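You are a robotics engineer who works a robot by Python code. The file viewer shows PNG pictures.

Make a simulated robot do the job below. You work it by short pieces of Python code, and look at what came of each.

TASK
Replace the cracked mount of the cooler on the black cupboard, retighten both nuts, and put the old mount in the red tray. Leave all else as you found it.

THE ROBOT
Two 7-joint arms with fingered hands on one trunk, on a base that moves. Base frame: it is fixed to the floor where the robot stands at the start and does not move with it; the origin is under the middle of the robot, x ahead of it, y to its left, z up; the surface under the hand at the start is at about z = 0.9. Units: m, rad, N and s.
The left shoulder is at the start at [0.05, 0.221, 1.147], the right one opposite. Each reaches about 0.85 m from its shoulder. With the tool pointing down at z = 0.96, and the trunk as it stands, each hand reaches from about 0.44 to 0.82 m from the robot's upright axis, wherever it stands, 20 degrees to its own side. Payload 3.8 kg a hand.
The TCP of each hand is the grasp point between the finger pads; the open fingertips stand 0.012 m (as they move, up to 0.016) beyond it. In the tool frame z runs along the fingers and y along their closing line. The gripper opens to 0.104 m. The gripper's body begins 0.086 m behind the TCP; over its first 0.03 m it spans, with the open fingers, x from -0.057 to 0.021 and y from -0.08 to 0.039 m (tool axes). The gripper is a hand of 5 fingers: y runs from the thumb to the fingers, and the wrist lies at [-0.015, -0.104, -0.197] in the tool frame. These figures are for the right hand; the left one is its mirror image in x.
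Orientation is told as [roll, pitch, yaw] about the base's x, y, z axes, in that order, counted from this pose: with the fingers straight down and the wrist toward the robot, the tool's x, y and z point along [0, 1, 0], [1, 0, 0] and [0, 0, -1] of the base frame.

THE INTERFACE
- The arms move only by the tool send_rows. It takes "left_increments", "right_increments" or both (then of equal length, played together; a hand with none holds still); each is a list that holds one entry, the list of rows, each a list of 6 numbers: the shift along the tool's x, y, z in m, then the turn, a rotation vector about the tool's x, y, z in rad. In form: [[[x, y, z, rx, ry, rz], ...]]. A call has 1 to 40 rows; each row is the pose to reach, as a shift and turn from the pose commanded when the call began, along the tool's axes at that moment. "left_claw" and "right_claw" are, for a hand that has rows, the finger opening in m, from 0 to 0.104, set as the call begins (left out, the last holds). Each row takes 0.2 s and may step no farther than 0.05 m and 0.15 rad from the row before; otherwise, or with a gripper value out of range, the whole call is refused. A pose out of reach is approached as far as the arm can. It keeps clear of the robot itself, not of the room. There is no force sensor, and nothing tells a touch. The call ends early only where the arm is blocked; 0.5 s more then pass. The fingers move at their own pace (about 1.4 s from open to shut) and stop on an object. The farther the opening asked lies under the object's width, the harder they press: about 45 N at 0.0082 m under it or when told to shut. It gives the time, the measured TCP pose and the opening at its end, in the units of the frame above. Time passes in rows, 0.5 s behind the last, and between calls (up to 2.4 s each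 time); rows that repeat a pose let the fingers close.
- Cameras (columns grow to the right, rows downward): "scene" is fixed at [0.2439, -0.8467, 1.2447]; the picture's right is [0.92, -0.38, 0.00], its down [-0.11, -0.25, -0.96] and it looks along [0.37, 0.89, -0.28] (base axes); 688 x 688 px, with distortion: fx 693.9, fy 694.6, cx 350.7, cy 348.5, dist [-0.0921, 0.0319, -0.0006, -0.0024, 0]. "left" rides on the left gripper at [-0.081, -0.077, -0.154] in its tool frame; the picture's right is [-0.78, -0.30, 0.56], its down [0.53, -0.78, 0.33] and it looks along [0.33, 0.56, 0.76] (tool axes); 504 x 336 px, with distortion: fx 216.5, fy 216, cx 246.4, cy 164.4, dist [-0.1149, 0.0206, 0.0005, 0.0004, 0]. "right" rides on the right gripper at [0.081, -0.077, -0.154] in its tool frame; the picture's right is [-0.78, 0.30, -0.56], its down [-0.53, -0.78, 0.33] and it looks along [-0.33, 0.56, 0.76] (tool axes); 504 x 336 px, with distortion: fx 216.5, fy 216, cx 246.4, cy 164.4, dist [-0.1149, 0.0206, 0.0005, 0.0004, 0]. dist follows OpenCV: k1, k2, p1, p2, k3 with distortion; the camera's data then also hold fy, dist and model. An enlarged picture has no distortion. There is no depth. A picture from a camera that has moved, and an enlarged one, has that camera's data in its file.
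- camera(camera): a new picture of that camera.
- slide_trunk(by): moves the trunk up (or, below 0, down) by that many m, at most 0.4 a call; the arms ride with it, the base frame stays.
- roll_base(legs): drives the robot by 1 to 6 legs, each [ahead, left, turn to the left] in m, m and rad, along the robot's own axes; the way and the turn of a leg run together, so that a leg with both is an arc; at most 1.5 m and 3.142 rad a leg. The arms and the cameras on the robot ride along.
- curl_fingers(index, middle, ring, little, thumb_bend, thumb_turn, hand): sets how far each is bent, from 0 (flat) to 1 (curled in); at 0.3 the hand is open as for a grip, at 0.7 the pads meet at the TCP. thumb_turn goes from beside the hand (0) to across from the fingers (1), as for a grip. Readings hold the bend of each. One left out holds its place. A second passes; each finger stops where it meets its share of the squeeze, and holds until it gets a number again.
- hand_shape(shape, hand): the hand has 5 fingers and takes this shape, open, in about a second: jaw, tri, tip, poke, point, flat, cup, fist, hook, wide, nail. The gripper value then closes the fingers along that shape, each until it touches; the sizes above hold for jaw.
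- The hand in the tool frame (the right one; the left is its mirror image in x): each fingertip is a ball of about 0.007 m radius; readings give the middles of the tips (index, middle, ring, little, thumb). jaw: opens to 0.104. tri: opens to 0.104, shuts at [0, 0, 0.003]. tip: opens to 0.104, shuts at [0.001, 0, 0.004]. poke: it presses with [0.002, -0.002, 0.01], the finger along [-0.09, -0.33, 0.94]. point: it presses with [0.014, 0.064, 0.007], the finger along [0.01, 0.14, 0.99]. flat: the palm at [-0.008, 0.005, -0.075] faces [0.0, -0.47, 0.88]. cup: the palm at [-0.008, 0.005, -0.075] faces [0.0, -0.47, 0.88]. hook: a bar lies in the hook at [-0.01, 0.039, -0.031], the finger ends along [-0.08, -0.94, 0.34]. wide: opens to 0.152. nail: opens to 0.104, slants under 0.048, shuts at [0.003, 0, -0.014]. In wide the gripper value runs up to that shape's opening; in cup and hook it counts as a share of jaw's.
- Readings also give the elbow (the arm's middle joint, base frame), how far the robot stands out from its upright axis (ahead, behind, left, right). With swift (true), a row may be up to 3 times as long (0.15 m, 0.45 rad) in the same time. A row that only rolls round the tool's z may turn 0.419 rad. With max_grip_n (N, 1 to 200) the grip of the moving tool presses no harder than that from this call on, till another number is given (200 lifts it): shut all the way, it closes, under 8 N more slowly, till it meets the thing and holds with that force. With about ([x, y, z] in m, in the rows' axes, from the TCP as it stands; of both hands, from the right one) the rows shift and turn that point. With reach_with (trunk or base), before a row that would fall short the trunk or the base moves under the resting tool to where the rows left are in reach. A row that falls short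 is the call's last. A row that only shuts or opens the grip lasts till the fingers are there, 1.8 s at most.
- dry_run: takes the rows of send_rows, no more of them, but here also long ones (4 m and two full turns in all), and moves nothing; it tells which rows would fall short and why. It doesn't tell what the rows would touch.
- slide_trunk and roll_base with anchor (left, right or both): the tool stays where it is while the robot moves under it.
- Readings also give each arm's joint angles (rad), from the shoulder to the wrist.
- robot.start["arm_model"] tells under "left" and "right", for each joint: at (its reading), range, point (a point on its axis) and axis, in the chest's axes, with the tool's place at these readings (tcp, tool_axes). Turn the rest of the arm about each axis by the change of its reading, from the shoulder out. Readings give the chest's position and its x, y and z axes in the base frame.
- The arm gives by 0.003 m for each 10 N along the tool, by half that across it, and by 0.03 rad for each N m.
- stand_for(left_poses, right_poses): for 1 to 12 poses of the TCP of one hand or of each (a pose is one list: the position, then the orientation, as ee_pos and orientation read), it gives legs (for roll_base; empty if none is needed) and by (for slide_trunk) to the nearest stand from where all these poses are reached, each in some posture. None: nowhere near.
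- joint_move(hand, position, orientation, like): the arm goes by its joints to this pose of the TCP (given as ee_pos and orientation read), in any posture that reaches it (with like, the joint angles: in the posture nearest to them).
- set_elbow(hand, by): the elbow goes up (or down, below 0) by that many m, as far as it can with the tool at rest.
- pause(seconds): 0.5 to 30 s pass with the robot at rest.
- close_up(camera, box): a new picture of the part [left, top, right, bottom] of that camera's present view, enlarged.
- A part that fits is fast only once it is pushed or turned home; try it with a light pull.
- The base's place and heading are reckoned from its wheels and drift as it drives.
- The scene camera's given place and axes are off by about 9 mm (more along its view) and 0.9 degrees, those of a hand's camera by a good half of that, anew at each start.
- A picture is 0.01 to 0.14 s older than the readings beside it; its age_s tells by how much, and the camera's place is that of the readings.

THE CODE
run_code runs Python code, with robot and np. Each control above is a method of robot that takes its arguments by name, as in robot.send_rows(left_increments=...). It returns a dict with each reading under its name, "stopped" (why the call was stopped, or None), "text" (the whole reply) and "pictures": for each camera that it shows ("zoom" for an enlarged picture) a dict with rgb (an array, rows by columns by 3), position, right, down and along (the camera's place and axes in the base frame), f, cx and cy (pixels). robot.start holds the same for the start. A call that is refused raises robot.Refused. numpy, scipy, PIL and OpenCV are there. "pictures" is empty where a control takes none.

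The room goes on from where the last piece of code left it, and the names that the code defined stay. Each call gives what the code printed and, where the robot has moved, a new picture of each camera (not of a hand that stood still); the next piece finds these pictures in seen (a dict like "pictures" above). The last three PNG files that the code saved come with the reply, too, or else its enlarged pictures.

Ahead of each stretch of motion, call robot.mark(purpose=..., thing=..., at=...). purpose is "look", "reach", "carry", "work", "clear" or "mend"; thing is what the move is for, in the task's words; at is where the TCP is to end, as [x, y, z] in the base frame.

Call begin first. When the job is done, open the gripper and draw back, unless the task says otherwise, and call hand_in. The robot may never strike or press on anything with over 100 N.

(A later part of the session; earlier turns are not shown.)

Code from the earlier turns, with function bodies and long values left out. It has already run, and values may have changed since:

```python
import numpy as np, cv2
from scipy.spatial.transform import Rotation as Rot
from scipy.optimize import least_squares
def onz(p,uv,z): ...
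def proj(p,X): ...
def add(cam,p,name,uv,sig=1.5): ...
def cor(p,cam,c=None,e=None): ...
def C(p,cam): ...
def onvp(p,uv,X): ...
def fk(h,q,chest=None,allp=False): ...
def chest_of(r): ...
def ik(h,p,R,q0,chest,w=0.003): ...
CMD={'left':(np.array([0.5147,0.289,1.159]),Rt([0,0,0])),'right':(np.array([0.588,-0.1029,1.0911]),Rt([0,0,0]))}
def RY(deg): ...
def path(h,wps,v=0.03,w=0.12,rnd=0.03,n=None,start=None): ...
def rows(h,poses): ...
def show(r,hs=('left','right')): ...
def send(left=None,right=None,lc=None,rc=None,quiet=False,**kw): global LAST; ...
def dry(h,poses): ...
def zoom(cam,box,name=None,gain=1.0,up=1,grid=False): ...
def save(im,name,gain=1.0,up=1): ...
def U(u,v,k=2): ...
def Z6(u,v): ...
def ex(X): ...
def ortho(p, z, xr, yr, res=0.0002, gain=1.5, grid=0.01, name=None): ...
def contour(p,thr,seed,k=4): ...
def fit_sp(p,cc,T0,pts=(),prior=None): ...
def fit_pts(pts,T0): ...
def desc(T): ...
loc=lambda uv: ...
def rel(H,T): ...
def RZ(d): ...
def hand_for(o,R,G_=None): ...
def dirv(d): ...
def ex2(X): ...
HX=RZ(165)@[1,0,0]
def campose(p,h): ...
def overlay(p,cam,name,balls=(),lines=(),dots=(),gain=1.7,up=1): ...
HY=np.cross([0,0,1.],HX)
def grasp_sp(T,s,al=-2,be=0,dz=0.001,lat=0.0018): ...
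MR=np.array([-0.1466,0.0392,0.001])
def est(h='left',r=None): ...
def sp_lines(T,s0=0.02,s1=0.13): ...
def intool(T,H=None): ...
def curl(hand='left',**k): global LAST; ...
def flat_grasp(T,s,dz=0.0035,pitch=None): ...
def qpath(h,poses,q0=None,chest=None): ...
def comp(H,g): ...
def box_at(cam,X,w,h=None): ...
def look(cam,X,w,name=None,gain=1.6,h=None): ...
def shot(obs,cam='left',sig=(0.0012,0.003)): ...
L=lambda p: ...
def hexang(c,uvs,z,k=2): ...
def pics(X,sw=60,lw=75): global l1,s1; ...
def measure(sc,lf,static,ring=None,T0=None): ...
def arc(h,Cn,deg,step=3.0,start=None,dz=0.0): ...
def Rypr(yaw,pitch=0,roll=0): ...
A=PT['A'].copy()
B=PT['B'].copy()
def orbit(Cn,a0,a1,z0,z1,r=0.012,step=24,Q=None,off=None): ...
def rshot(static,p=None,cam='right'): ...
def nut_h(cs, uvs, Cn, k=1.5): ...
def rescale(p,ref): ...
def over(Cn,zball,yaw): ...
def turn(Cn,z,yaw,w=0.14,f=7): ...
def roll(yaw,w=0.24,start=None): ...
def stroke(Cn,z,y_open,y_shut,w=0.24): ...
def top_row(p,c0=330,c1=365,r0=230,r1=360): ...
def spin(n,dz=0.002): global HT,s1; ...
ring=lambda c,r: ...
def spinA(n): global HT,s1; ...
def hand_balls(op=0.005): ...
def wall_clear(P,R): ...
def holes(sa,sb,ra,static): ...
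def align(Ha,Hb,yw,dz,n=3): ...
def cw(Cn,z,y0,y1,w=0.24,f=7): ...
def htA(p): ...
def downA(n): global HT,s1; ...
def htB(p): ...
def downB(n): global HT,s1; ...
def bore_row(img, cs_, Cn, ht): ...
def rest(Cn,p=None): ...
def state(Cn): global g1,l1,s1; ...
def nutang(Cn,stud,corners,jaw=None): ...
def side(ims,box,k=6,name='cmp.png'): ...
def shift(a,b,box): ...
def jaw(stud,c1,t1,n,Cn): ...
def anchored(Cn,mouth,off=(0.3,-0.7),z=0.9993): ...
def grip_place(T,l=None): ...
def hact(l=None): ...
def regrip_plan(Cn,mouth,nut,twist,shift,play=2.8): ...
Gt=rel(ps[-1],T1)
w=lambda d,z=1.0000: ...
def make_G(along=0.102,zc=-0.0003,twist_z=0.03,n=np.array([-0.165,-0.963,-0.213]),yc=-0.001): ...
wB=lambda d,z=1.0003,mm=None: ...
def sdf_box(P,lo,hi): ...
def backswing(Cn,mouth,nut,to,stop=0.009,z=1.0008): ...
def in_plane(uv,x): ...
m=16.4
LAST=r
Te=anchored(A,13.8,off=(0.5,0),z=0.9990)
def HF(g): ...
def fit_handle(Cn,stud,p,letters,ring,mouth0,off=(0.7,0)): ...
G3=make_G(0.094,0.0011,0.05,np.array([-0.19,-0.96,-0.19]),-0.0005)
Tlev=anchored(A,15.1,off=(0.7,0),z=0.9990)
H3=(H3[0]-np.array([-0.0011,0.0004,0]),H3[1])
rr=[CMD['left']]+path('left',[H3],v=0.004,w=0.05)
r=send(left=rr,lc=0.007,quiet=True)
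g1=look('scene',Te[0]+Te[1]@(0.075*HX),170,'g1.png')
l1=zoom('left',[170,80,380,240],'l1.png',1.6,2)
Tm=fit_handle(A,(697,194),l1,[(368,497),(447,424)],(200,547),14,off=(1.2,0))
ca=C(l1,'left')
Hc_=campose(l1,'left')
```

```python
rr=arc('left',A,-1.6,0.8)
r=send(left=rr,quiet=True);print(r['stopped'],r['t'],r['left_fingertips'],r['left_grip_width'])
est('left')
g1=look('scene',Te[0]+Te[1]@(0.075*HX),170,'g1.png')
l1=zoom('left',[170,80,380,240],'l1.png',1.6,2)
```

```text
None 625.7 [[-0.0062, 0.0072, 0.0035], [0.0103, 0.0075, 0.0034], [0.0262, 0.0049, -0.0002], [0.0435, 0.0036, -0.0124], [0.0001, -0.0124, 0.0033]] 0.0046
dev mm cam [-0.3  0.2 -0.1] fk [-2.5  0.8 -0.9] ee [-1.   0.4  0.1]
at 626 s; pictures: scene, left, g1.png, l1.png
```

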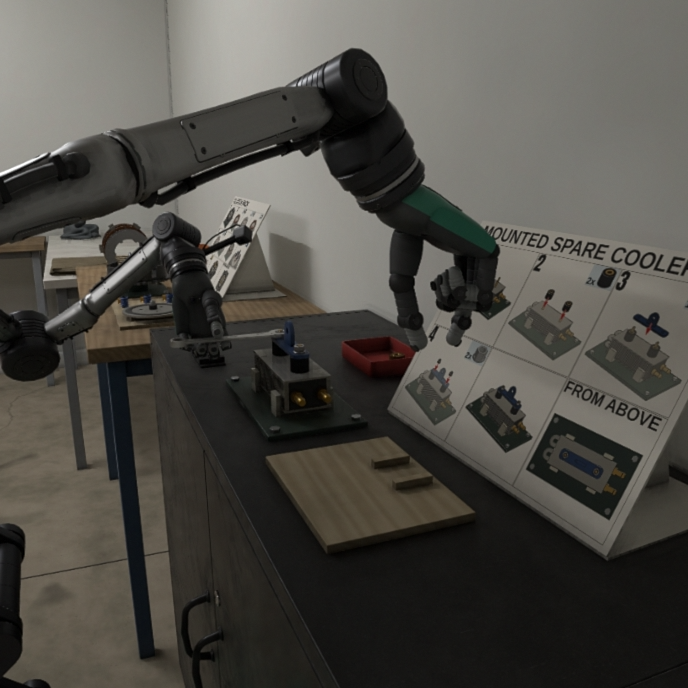

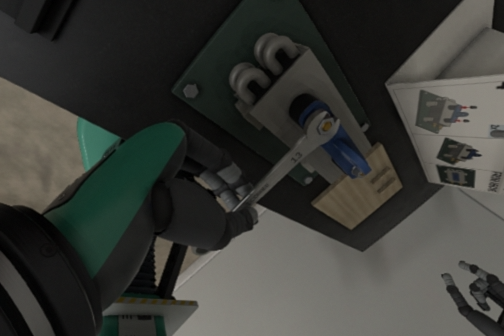

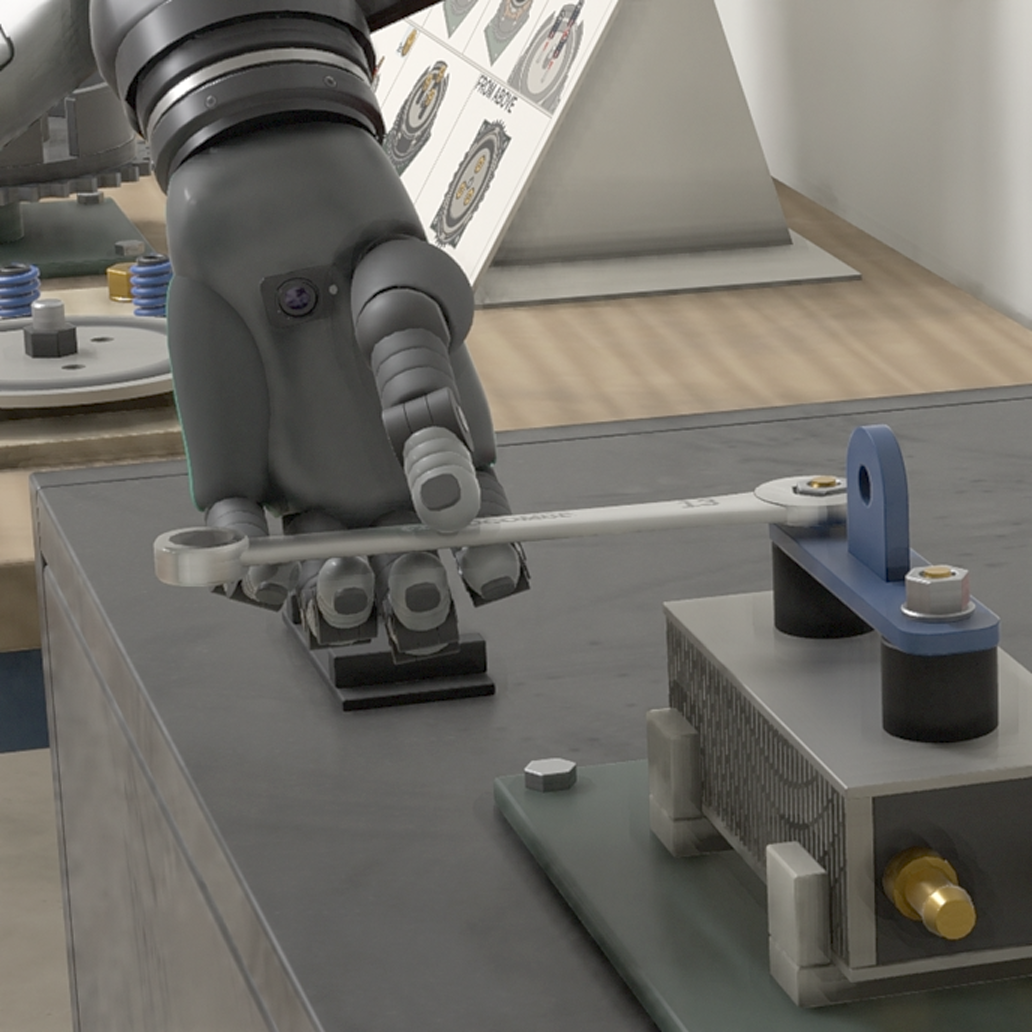

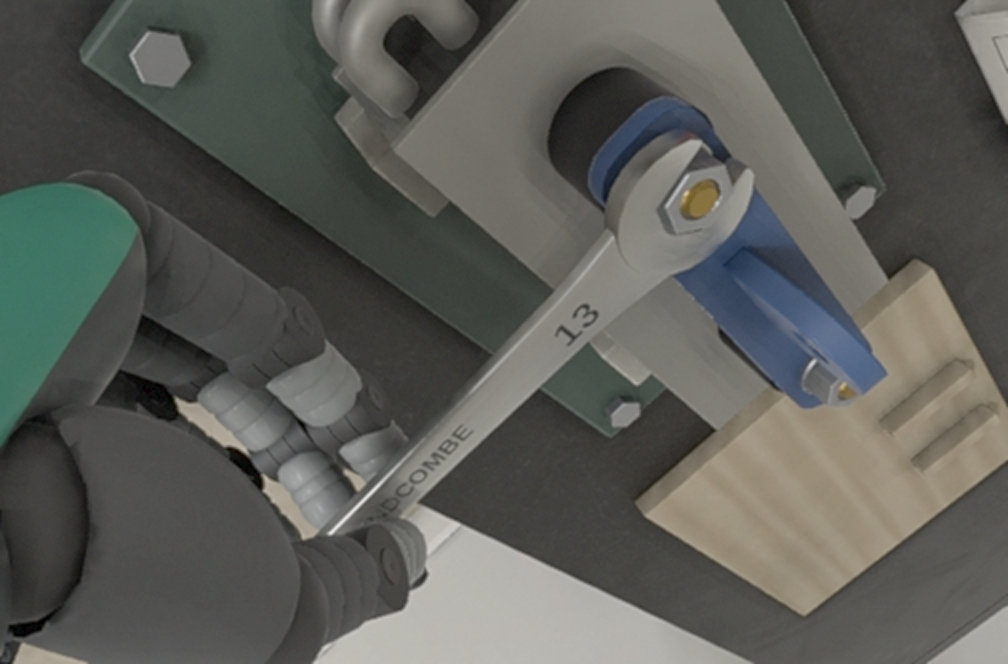

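```python
Tm=fit_handle(A,(702,198),l1,[(383,510),(463,435)],(202,539),14,off=(1.2,0));grip_place(Tm)
ca=C(l1,'left');Hc_=campose(l1,'left')
for uv in ((383,510),(463,435)):
    X=onz(ca,U(*uv),0.9998);print(Hc_[1].T@(X-Hc_[0]))
print(Gt[0]+Gt[1]@(0.0985*HX+0.0018*HY+[0,0,-0.0008]),Gt[0]+Gt[1]@(0.074*HX+0.0018*HY+[0,0,-0.0008]))
```

```text
shot corr [-0.3291 -0.5055  0.5108 -0.7692  0.1807 -0.3167] res [0.1 0.2]
mouth, tail-down [14.96 -0.98] [ 0.9 -1.1 -0.7  0. ]
thumb,index,middle,ring (along, across [+ = front edge], height): [94.9  1.7  6.9] [ 84.4  -0.8 -10.6] [100.4  -2.7 -14.3] [116.2  -7.5 -14.4]
[-0.0015 -0.0033  0.0005]
[-0.0258  0.0017 -0.0005]
[ 0.0005 -0.0024  0.0011] [-0.0236  0.002  -0.0003]
at 626 s; pictures: none, as the robot has not moved
```

```python
rr=arc('left',A,5.2,1.8)
r=send(left=rr,quiet=True);print(r['stopped'],r['t'],r['left_fingertips'],r['left_grip_width'])
est('left')
g1=look('scene',Te[0]+Te[1]@(0.075*HX),170,'g1.png')
l1=zoom('left',[170,80,380,240],'l1.png',1.6,2)
```

```text
None 626.7 [[-0.0062, 0.0072, 0.0035], [0.0103, 0.0075, 0.0034], [0.0262, 0.0049, -0.0002], [0.0435, 0.0036, -0.0124], [0.0001, -0.0124, 0.0033]] 0.004
dev mm cam [ 0.3  0.7 -0. ] fk [-2.1  1.2  0.6] ee [-1.   1.5 -0.4]
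at 627 s; pictures: scene, left, g1.png, l1.png
```

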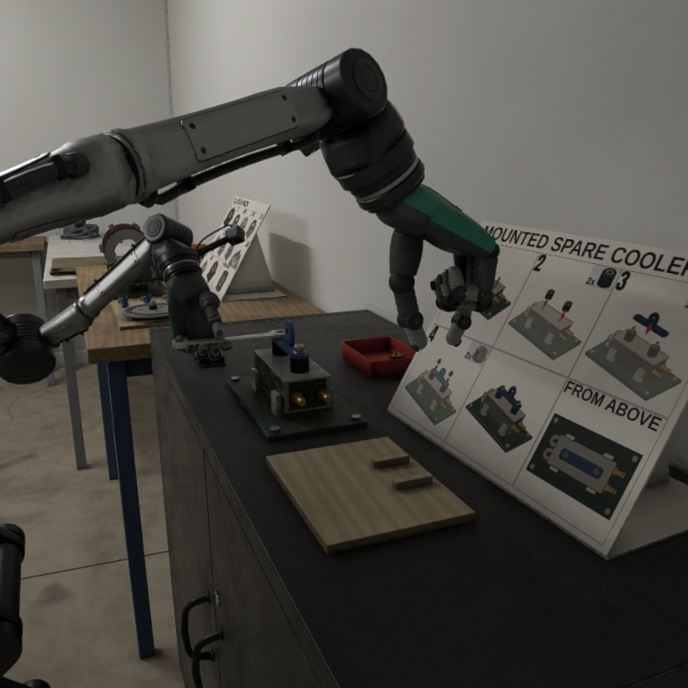

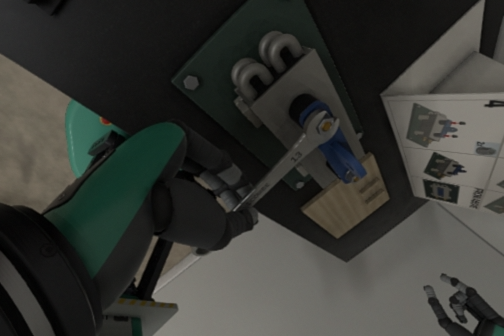

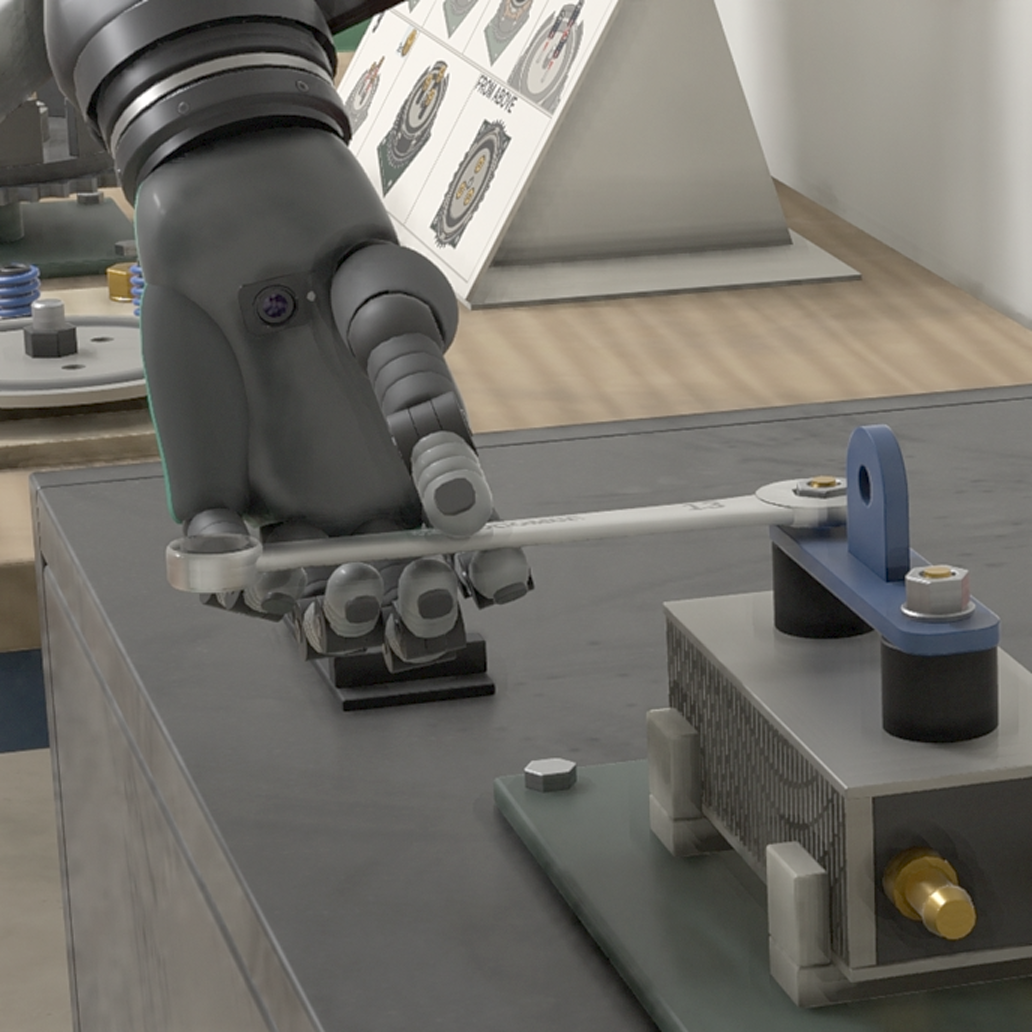

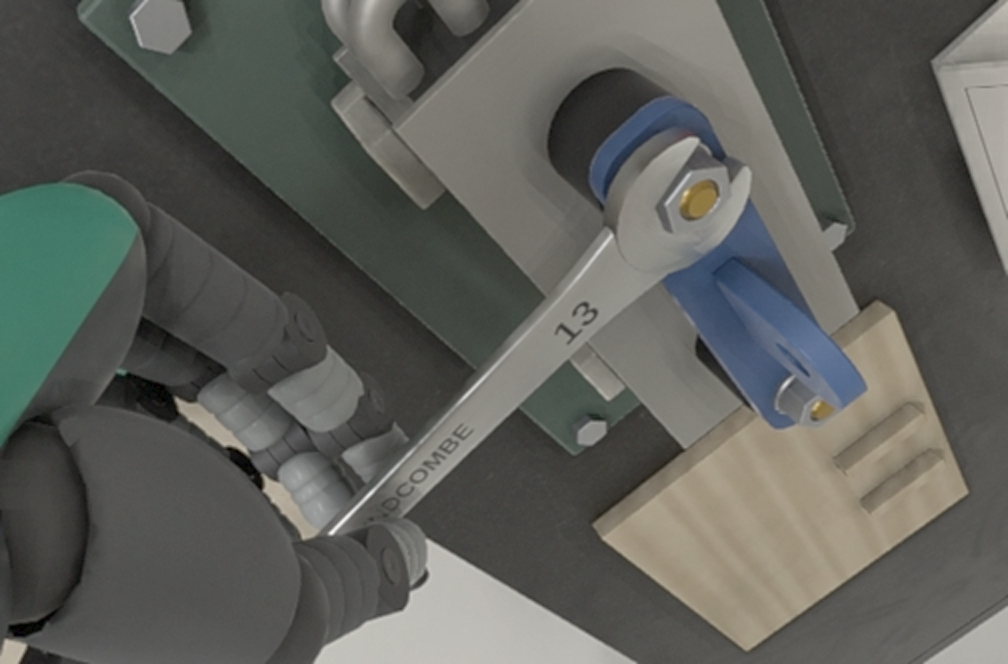

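```python
Tm=fit_handle(A,(702,199),l1,[(383,510),(463,435)],(214,544),18,off=(1.2,0));grip_place(Tm)
l2=l1
l1=look('left',A-0.004*dirv(18),110,'l1.png');a1=look('scene',CMD['left'][0]+[-0.02,0,0],70,'a1.png')
```

```text
shot corr [-0.7438 -0.676   0.5531 -0.9199  0.434  -0.7067] res [0.  0.3]
mouth, tail-down [19.37 -1.61] [ 1.  -1.  -0.9  0.1]
thumb,index,middle,ring (along, across [+ = front edge], height): [94.6  2.2  6.3] [ 84.   -0.4 -11.1] [ 99.9  -2.1 -14.9] [115.8  -6.7 -15.2]
at 627 s; pictures: l1.png, a1.png
```

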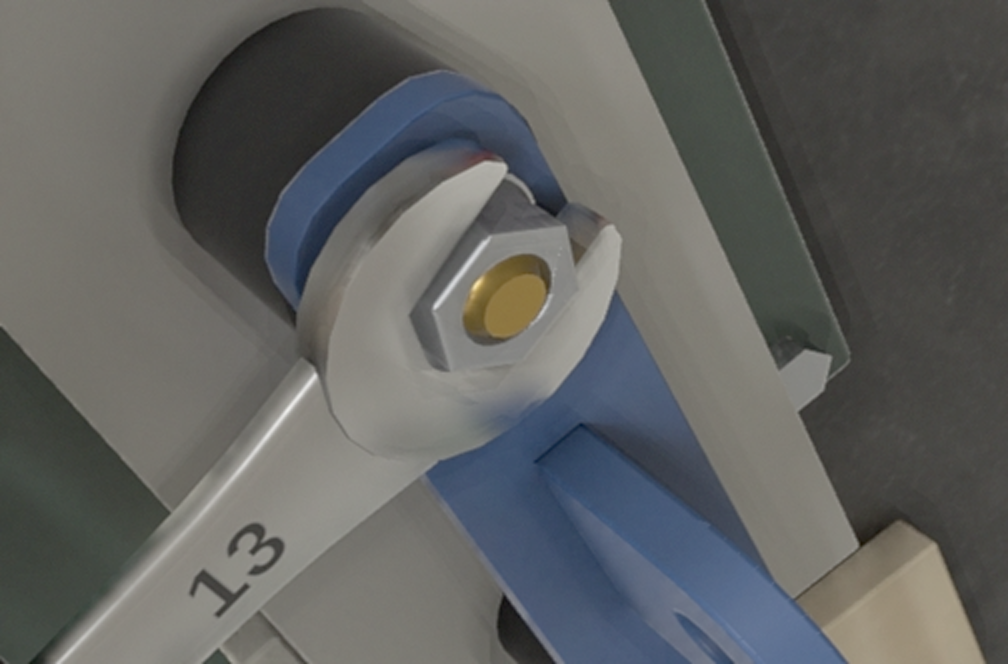

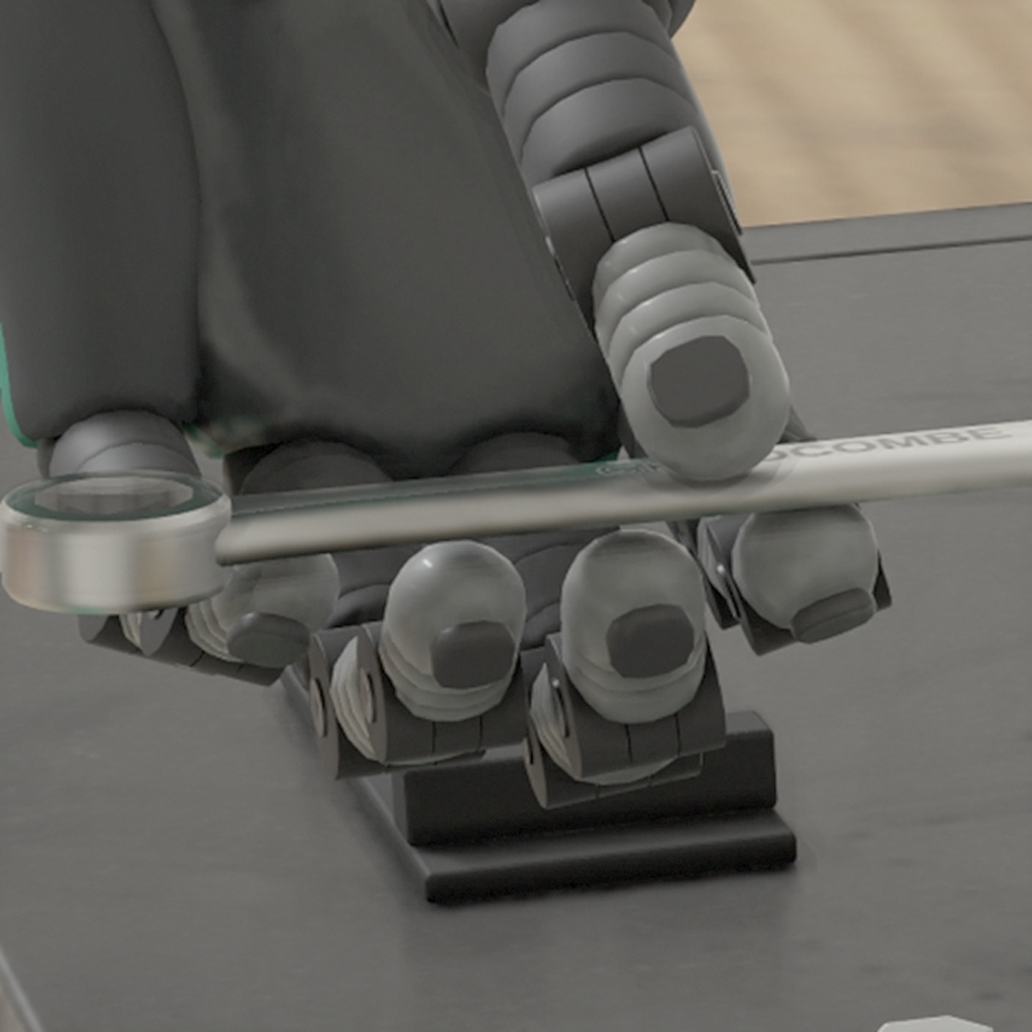

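```python
a=nutang(A,(514,304),[(488,234),(566,225),(578,287),(520,362),(447,371),(432,310)])
r=send(left=arc('left',A,1.4,0.7),quiet=True);print(r['stopped'],r['t'],r['left_fingertips'],r['left_grip_width'])
est('left')
g1=look('scene',Te[0]+Te[1]@(0.075*HX),170,'g1.png')
l1=zoom('left',[170,80,380,240],'l1.png',1.6,2)
```

```text
shot corr [-0.5312 -0.3933  0.2996 -0.5177  0.3267 -0.489 ] res [-0.   0.1]
[0.5424 0.1034 1.0007] [0.0076 0.0076 0.0075 0.0077 0.0076 0.0074]
nut angle 16.6
None 627.4 [[-0.0062, 0.0072, 0.0035], [0.0103, 0.0075, 0.0034], [0.0262, 0.0049, -0.0002], [0.0435, 0.0036, -0.0124], [0.0001, -0.0124, 0.0033]] 0.004
dev mm cam [ 0.1 -0.1 -0.2] fk [-2.5  1.1  1.6] ee [-0.4  0.8  0.9]
at 627 s; pictures: scene, g1.png, l1.png
```

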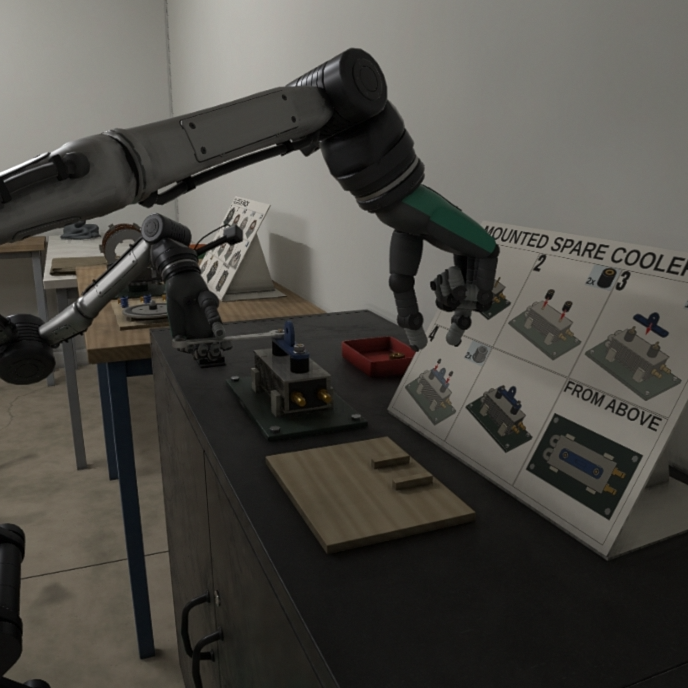

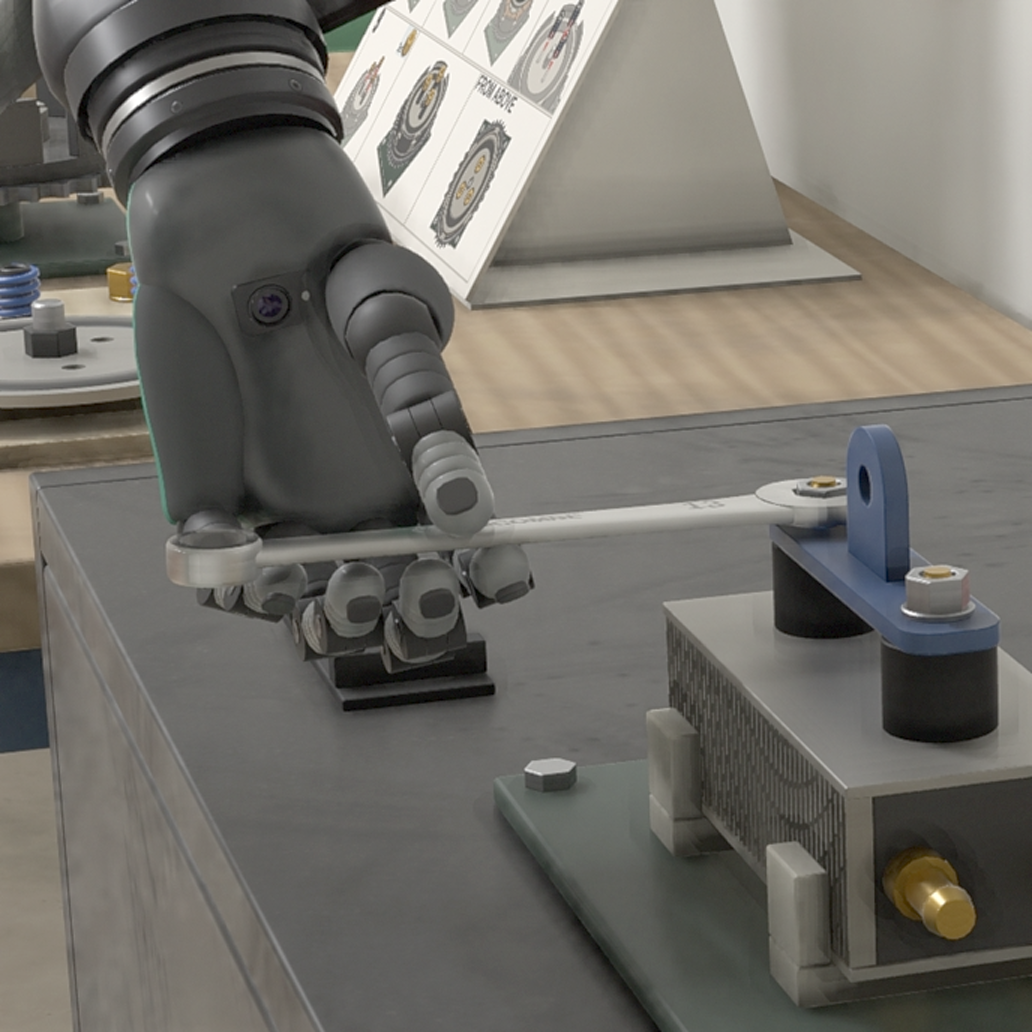

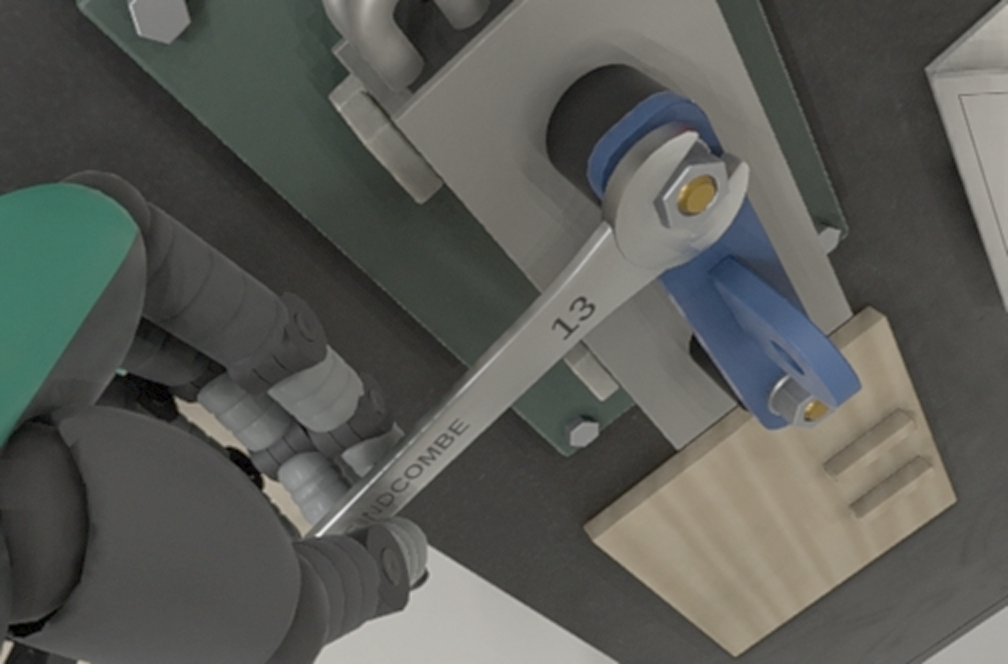

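```python
Tm=fit_handle(A,(699,195),l1,[(378,505),(458,430)],(212,541),18,off=(1.2,0));grip_place(Tm)
```

```text
shot corr [-0.4901 -0.7907  0.7189 -1.1234  0.2114 -0.5332] res [0.1 0.3]
mouth, tail-down [19.5  -1.92] [ 0.8 -0.9 -0.5  0. ]
thumb,index,middle,ring (along, across [+ = front edge], height): [94.4  4.6  7. ] [ 83.8   1.8 -10.4] [ 99.8   0.4 -14.3] [115.7  -3.9 -14.6]
at 627 s; pictures: none, as the robot has not moved
```

```python
Tlev=anchored(A,19.4,off=(1.0,0),z=0.9990)
Tlev=(Tlev[0],Rot.from_rotvec(np.radians(-0.5)*np.cross(dirv(4.4),[0,0,1])).as_matrix()@Tlev[1])
G=rel(CMD['left'],Tlev);print(G[0],G[1][:,2],G[1]@HX)
mB=57.3
r1=[CMD['left']]*3+arc('left',A,-2.9,1.5)
p,Q=r1[-1]
r2=path('left',[(p-0.012*dirv(16.5)+[0,0,0.001],Q)],v=0.005,start=r1[-1])[:-1]
r3=path('left',[hand_for([0.514,0.094,1.004],RZ(17)),hand_for([0.512,0.02,1.009],RZ(43)),wB(0.023,1.008)],v=0.016,w=0.085,rnd=0.012,start=r2[-1])
rr=r1+r2+r3;print(len(rr))
np.set_printoptions(linewidth=150)
print(np.round(qpath('left',rr[5:]+[wB(0.009),wB(0)],chest=chest_of(LAST)),2))
d=dry('left',rr+[wB(0.016),wB(0.009),wB(0)])
```

```text
[-0.0887  0.0162 -0.006 ] [-0.1991 -0.9612 -0.1909] [ 0.9772 -0.2094  0.0352]
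22
[[ 0.57  0.62 -0.16  2.06  1.42 -1.7   2.21  0.  ]
 [ 0.56  0.62 -0.16  2.08  1.42 -1.7   2.22  0.  ]
 [ 0.55  0.62 -0.16  2.09  1.43 -1.7   2.23  0.  ]
 [ 0.53  0.63 -0.15  2.12  1.42 -1.69  2.24  0.  ]
 [ 0.51  0.63 -0.14  2.17  1.42 -1.69  2.27  0.  ]
 [ 0.5   0.61 -0.17  2.22  1.36 -1.66  2.36  0.01]
 [ 0.51  0.59 -0.21  2.25  1.28 -1.64  2.45  0.01]
 [ 0.52  0.56 -0.26  2.29  1.21 -1.63  2.54  0.01]
 [ 0.54  0.53 -0.31  2.31  1.12 -1.62  2.63  0.01]
 [ 0.56  0.5  -0.37  2.33  1.03 -1.62  2.72  0.01]
 [ 0.58  0.46 -0.43  2.35  0.93 -1.63  2.81  0.01]
 [ 0.6   0.42 -0.5   2.35  0.84 -1.64  2.9   0.01]
 [ 0.62  0.36 -0.55  2.34  0.73 -1.66  2.97  0.01]
 [ 0.59  0.23 -0.57  2.32  0.57 -1.73  2.97  0.02]
 [ 0.56  0.12 -0.59  2.28  0.42 -1.77  2.97  0.02]
 [ 0.55  0.03 -0.61  2.25  0.29 -1.78  2.97  0.01]
 [ 0.54 -0.01 -0.62  2.23  0.23 -1.79  2.97  0.01]
 [ 0.52  0.01 -0.59  2.23  0.26 -1.76  2.94  0.  ]
 [ 0.52  0.02 -0.56  2.23  0.28 -1.76  2.93  0.  ]]
every row is in reach
left fingertips at the last pose, as now bent (base frame): [[0.482, -0.046, 0.99], [0.469, -0.055, 0.988], [0.454, -0.063, 0.987], [0.434, -0.065, 0.988], [0.476, -0.054, 1.008]]
at 627 s; pictures: scene
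```

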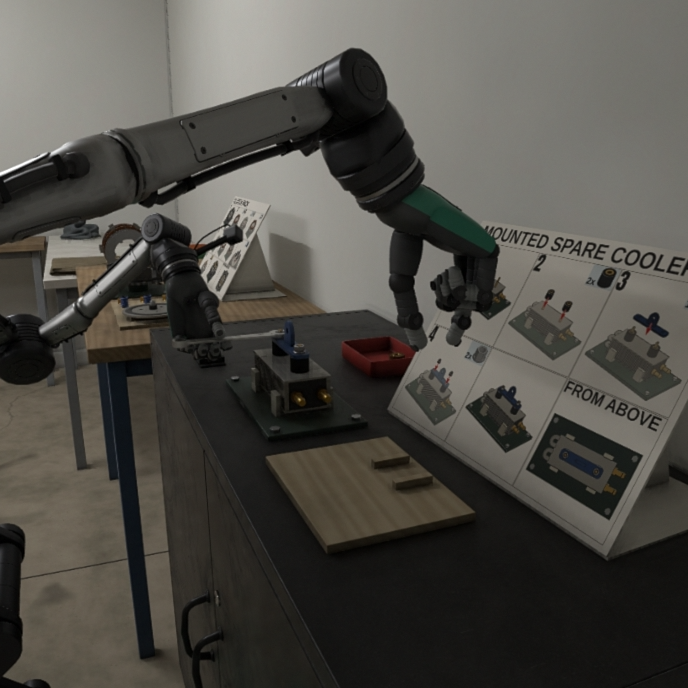

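```python
r3=path('left',[hand_for([0.514,0.094,1.004],RZ(17)),hand_for([0.512,0.02,1.009],RZ(41)),wB(0.024,1.008,53)],v=0.016,w=0.085,rnd=0.012,start=r2[-1])
rr=r1+r2+r3
robot.mark(purpose='reach',thing='right nut (with the spanner)',at=[float(x) for x in rr[-1][0]])
r=send(left=rr,lc=0.0,max_grip_n=12,quiet=True);print(r['stopped'],r['t'],r['left_fingertips'],r['left_joint angles'])
est('left')
Tp=comp(CMD['left'],G)
g1=look('scene',Tp[0]+Tp[1]@(0.075*HX),180,'g1.png')
pics(B-0.012*dirv(53),60,110)
print('ring pred',np.round((proj(C(g1,'scene'),Tp[0]+Tp[1]@MR)[0]+.5)*1.5-.5))
```

```text
None 632.4 [[-0.0055, 0.0064, 0.0037], [0.0101, 0.0044, 0.0028], [0.0289, 0.0016, 0.0002], [0.0433, 0.0025, -0.0115], [-0.0001, -0.0093, 0.0016]] [0.595, 0.117, -0.628, 2.262, 0.408, -1.758, 3.021]
dev mm cam [0.9 1.6 0.2] fk [-1.7  1.6  0. ] ee [-0.5  1.9  0.1]
predicted scene [[377.0, 491.0], [541.0, 503.0], [428.0, 444.0], [602.0, 455.0], [269.0, 593.0]]
predicted left [[369.0, 515.0], [461.0, 562.0], [467.0, 375.0], [565.0, 432.0], [193.0, 753.0]]
ring pred [300. 608.]
at 632 s; pictures: scene, left, g1.png, s1.png, l1.png
```

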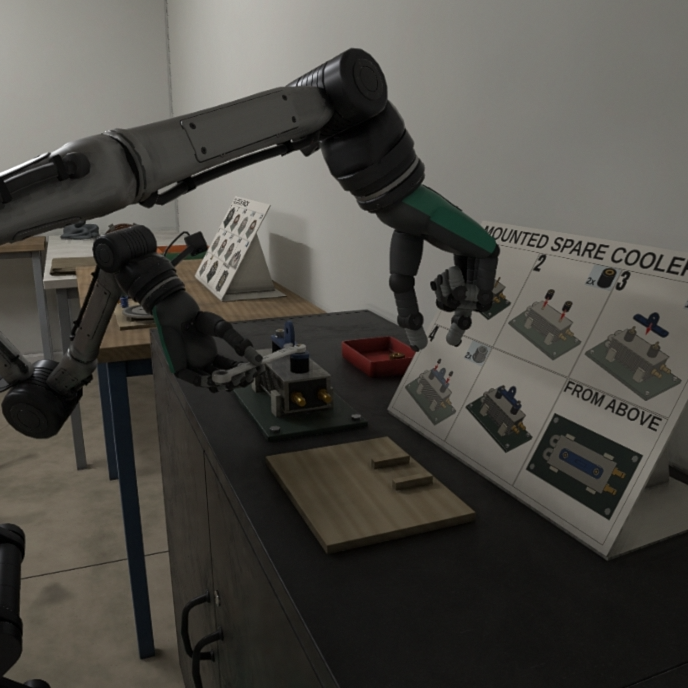

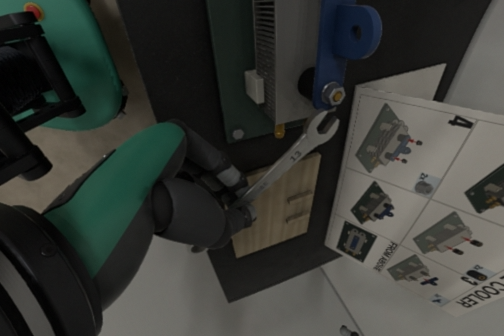

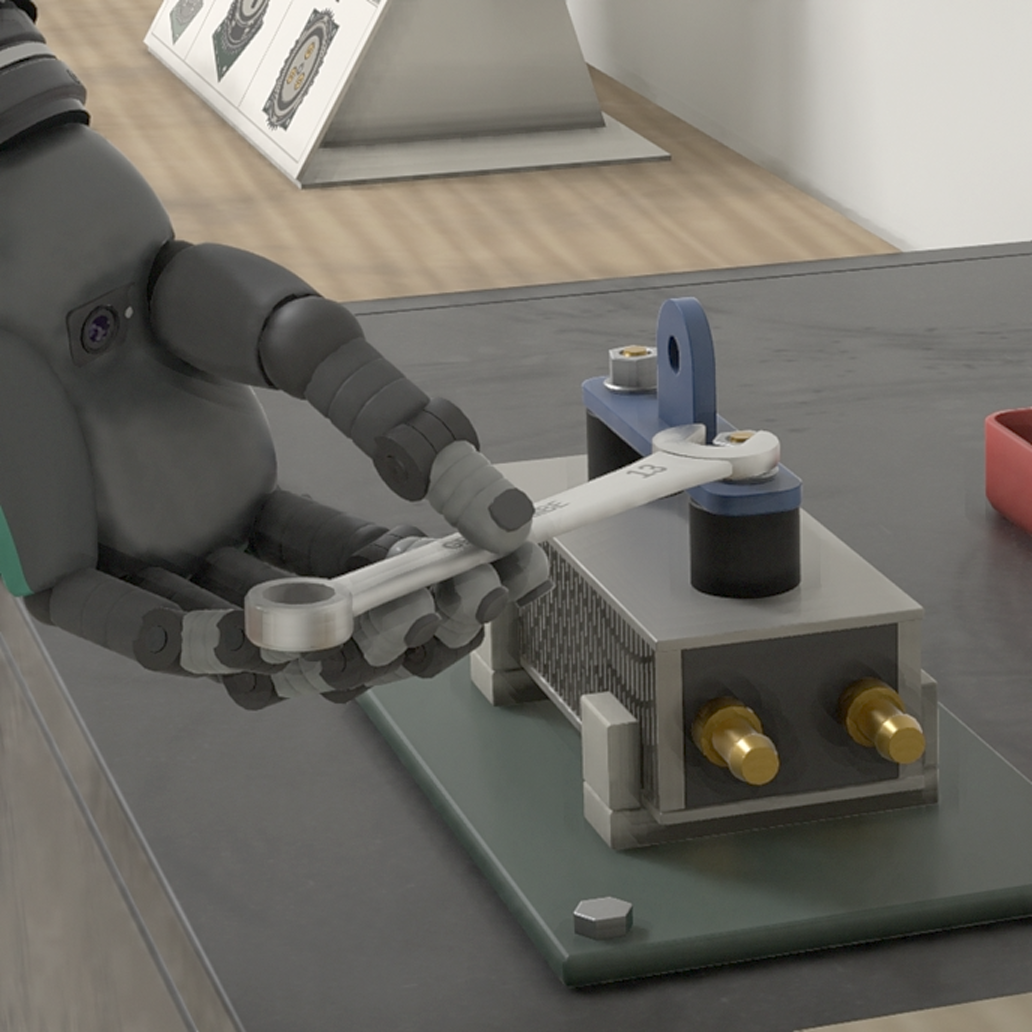

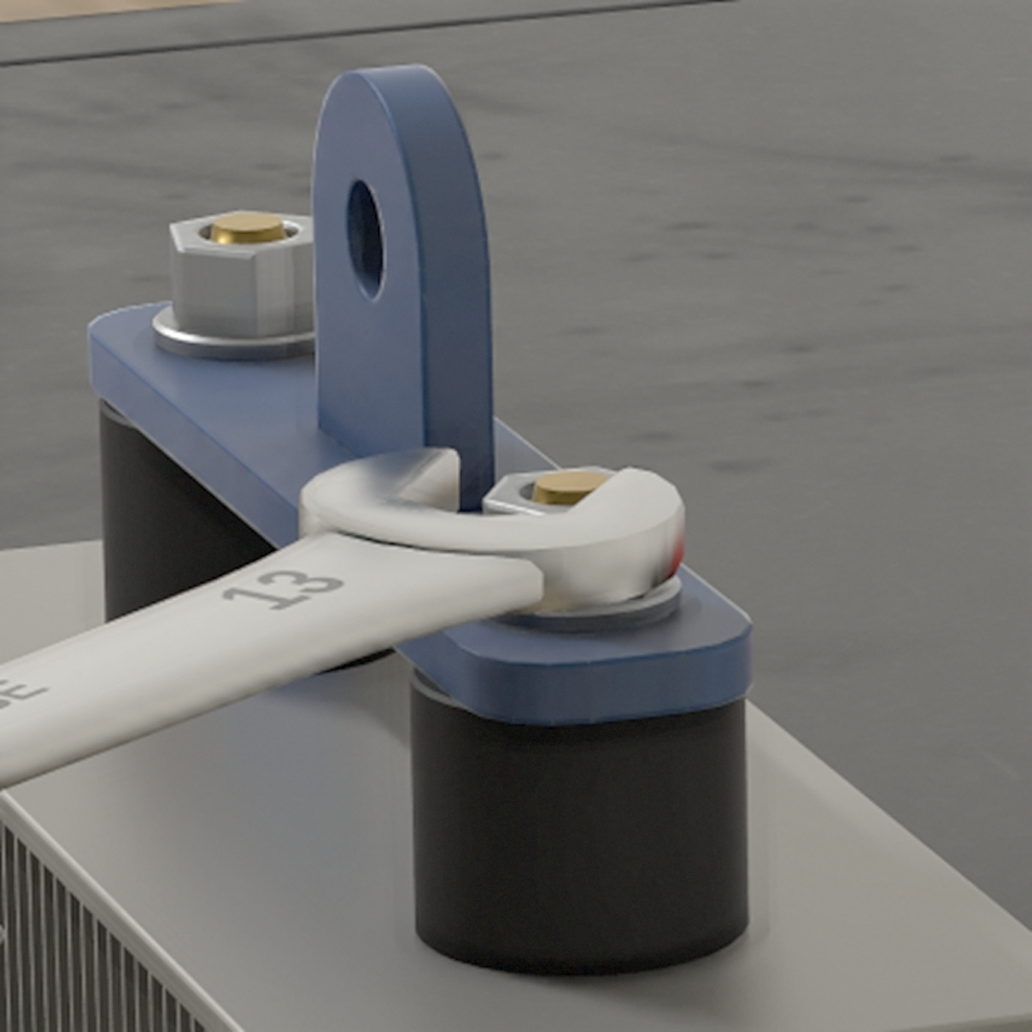

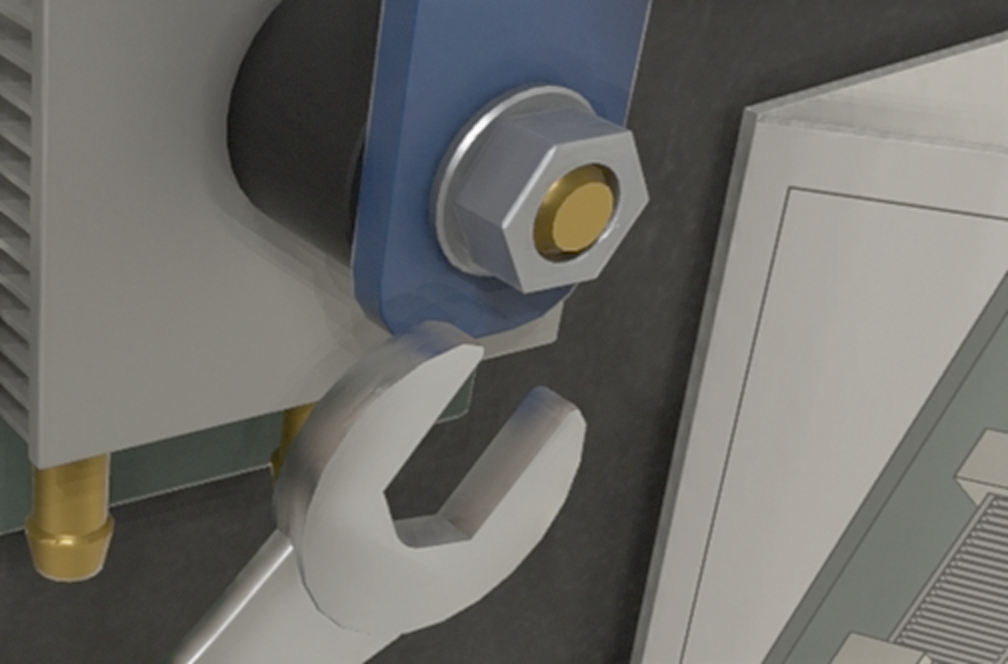

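```python
T,cl=measure({'c1':(399,497),'c2':(560,513),'t1':(458,451),'t2':(628,468),'n':(283,591)},{'c1':(384,492),'c2':(472,538),'t1':(484,350),'t2':(575,404)},[(B,(582,217))],ring=(299,594))
print('nut in spanner frame',T[1].T@(B-T[0])*1e3);grip_place(T)
print(hexang(cl,[(553,148),(629,131),(649,198),(598,277),(522,292),(502,224)],1.0008)%60)
G=rel(CMD['left'],T);print(G[0],G[1][:,2],G[1]@HX)
mB=57.3
rr=path('left',[wB(0.0175,1.0008),wB(0.010,1.0006)],v=0.005,w=0.04,rnd=0.002);print(len(rr))
print(np.round(qpath('left',rr+[wB(0)],chest=chest_of(LAST)),2));d=dry('left',rr+[wB(0)])
```

```text
shot corr [-0.4635 -1.0707  0.178  -0.9043  0.2368 -0.9302] res [-0.   0.1]
centre [ 0.5281 -0.0062  1.0071] roll 1.5 pitch 1.0 mouth 51.9 [array([ 1.9, -0.5]), array([1. , 0.6]), array([1.4, 0.1]), array([1.5, 2.2]), array([-0.6,  0.1]), array([0.7, 0.5]), array([-3.7,  1.2]), array([-2.3,  1.1]), array([0.4, 1.3]), array([-1.2, -1.1])]
nut in spanner frame [23.095   1.7177 -5.2641]
thumb,index,middle,ring (along, across [+ = front edge], height): [93.3  2.2  4.3] [84.5  2.  -9.9] [100.2   0.6 -11.3] [119.1  -2.4 -12.2]
[0.5406 0.0133 1.0008] [0.0074 0.0074 0.0076 0.0078 0.0076 0.0076]
57.6185632771811
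[-0.0898  0.0172 -0.0048] [-0.2229 -0.9598 -0.1704] [ 0.9735 -0.2282  0.0122]
6
[[ 0.56  0.07 -0.61  2.25  0.34 -1.76  2.97  0.01]
 [ 0.54  0.05 -0.62  2.25  0.29 -1.75  2.97  0.  ]
 [ 0.52  0.03 -0.63  2.25  0.23 -1.74  2.97  0.01]
 [ 0.5   0.02 -0.63  2.24  0.2  -1.73  2.97  0.  ]
 [ 0.5   0.02 -0.62  2.24  0.21 -1.73  2.97  0.  ]
 [ 0.5   0.03 -0.62  2.24  0.21 -1.73  2.96  0.  ]
 [ 0.5   0.04 -0.59  2.24  0.24 -1.72  2.94  0.  ]]
every row is in reach
left fingertips at the last pose, as now bent (base frame): [[0.481, -0.048, 0.99], [0.469, -0.057, 0.99], [0.454, -0.067, 0.988], [0.434, -0.067, 0.987], [0.475, -0.054, 1.004]]
at 632 s; pictures: scene
```

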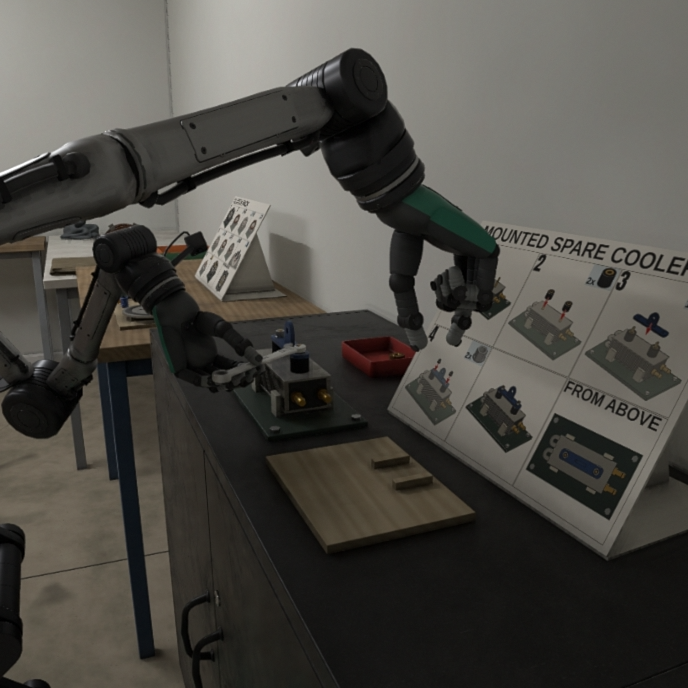

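```python
mB=56.5
rr=path('left',[wB(0.0175,1.0008),wB(0.010,1.0006)],v=0.005,w=0.04,rnd=0.002)
robot.mark(purpose='work',thing='right nut (tighten with the spanner)',at=[float(x) for x in wB(0)[0]])
r=send(left=rr,quiet=True);print(r['stopped'],r['t'],r['left_joint angles'],r['left_fingertips'])
est('left')
pics(B-0.008*dirv(mB),50,90)
```

```text
None 633.8 [0.536, 0.086, -0.632, 2.253, 0.272, -1.721, 3.009] [[-0.0055, 0.0064, 0.0037], [0.0101, 0.0044, 0.0028], [0.0289, 0.0016, 0.0002], [0.0433, 0.0025, -0.0115], [-0.0001, -0.0093, 0.0016]]
dev mm cam [-0.2  1.1 -0.4] fk [-1.5  1.9 -0.3] ee [ 0.3  1.  -1. ]
predicted scene [[410.0, 562.0], [607.0, 572.0], [457.0, 505.0], [665.0, 515.0], [309.0, 685.0]]
predicted left [[371.0, 386.0], [478.0, 445.0], [494.0, 210.0], [607.0, 282.0], [149.0, 684.0]]
at 634 s; pictures: scene, left, s1.png, l1.png
```

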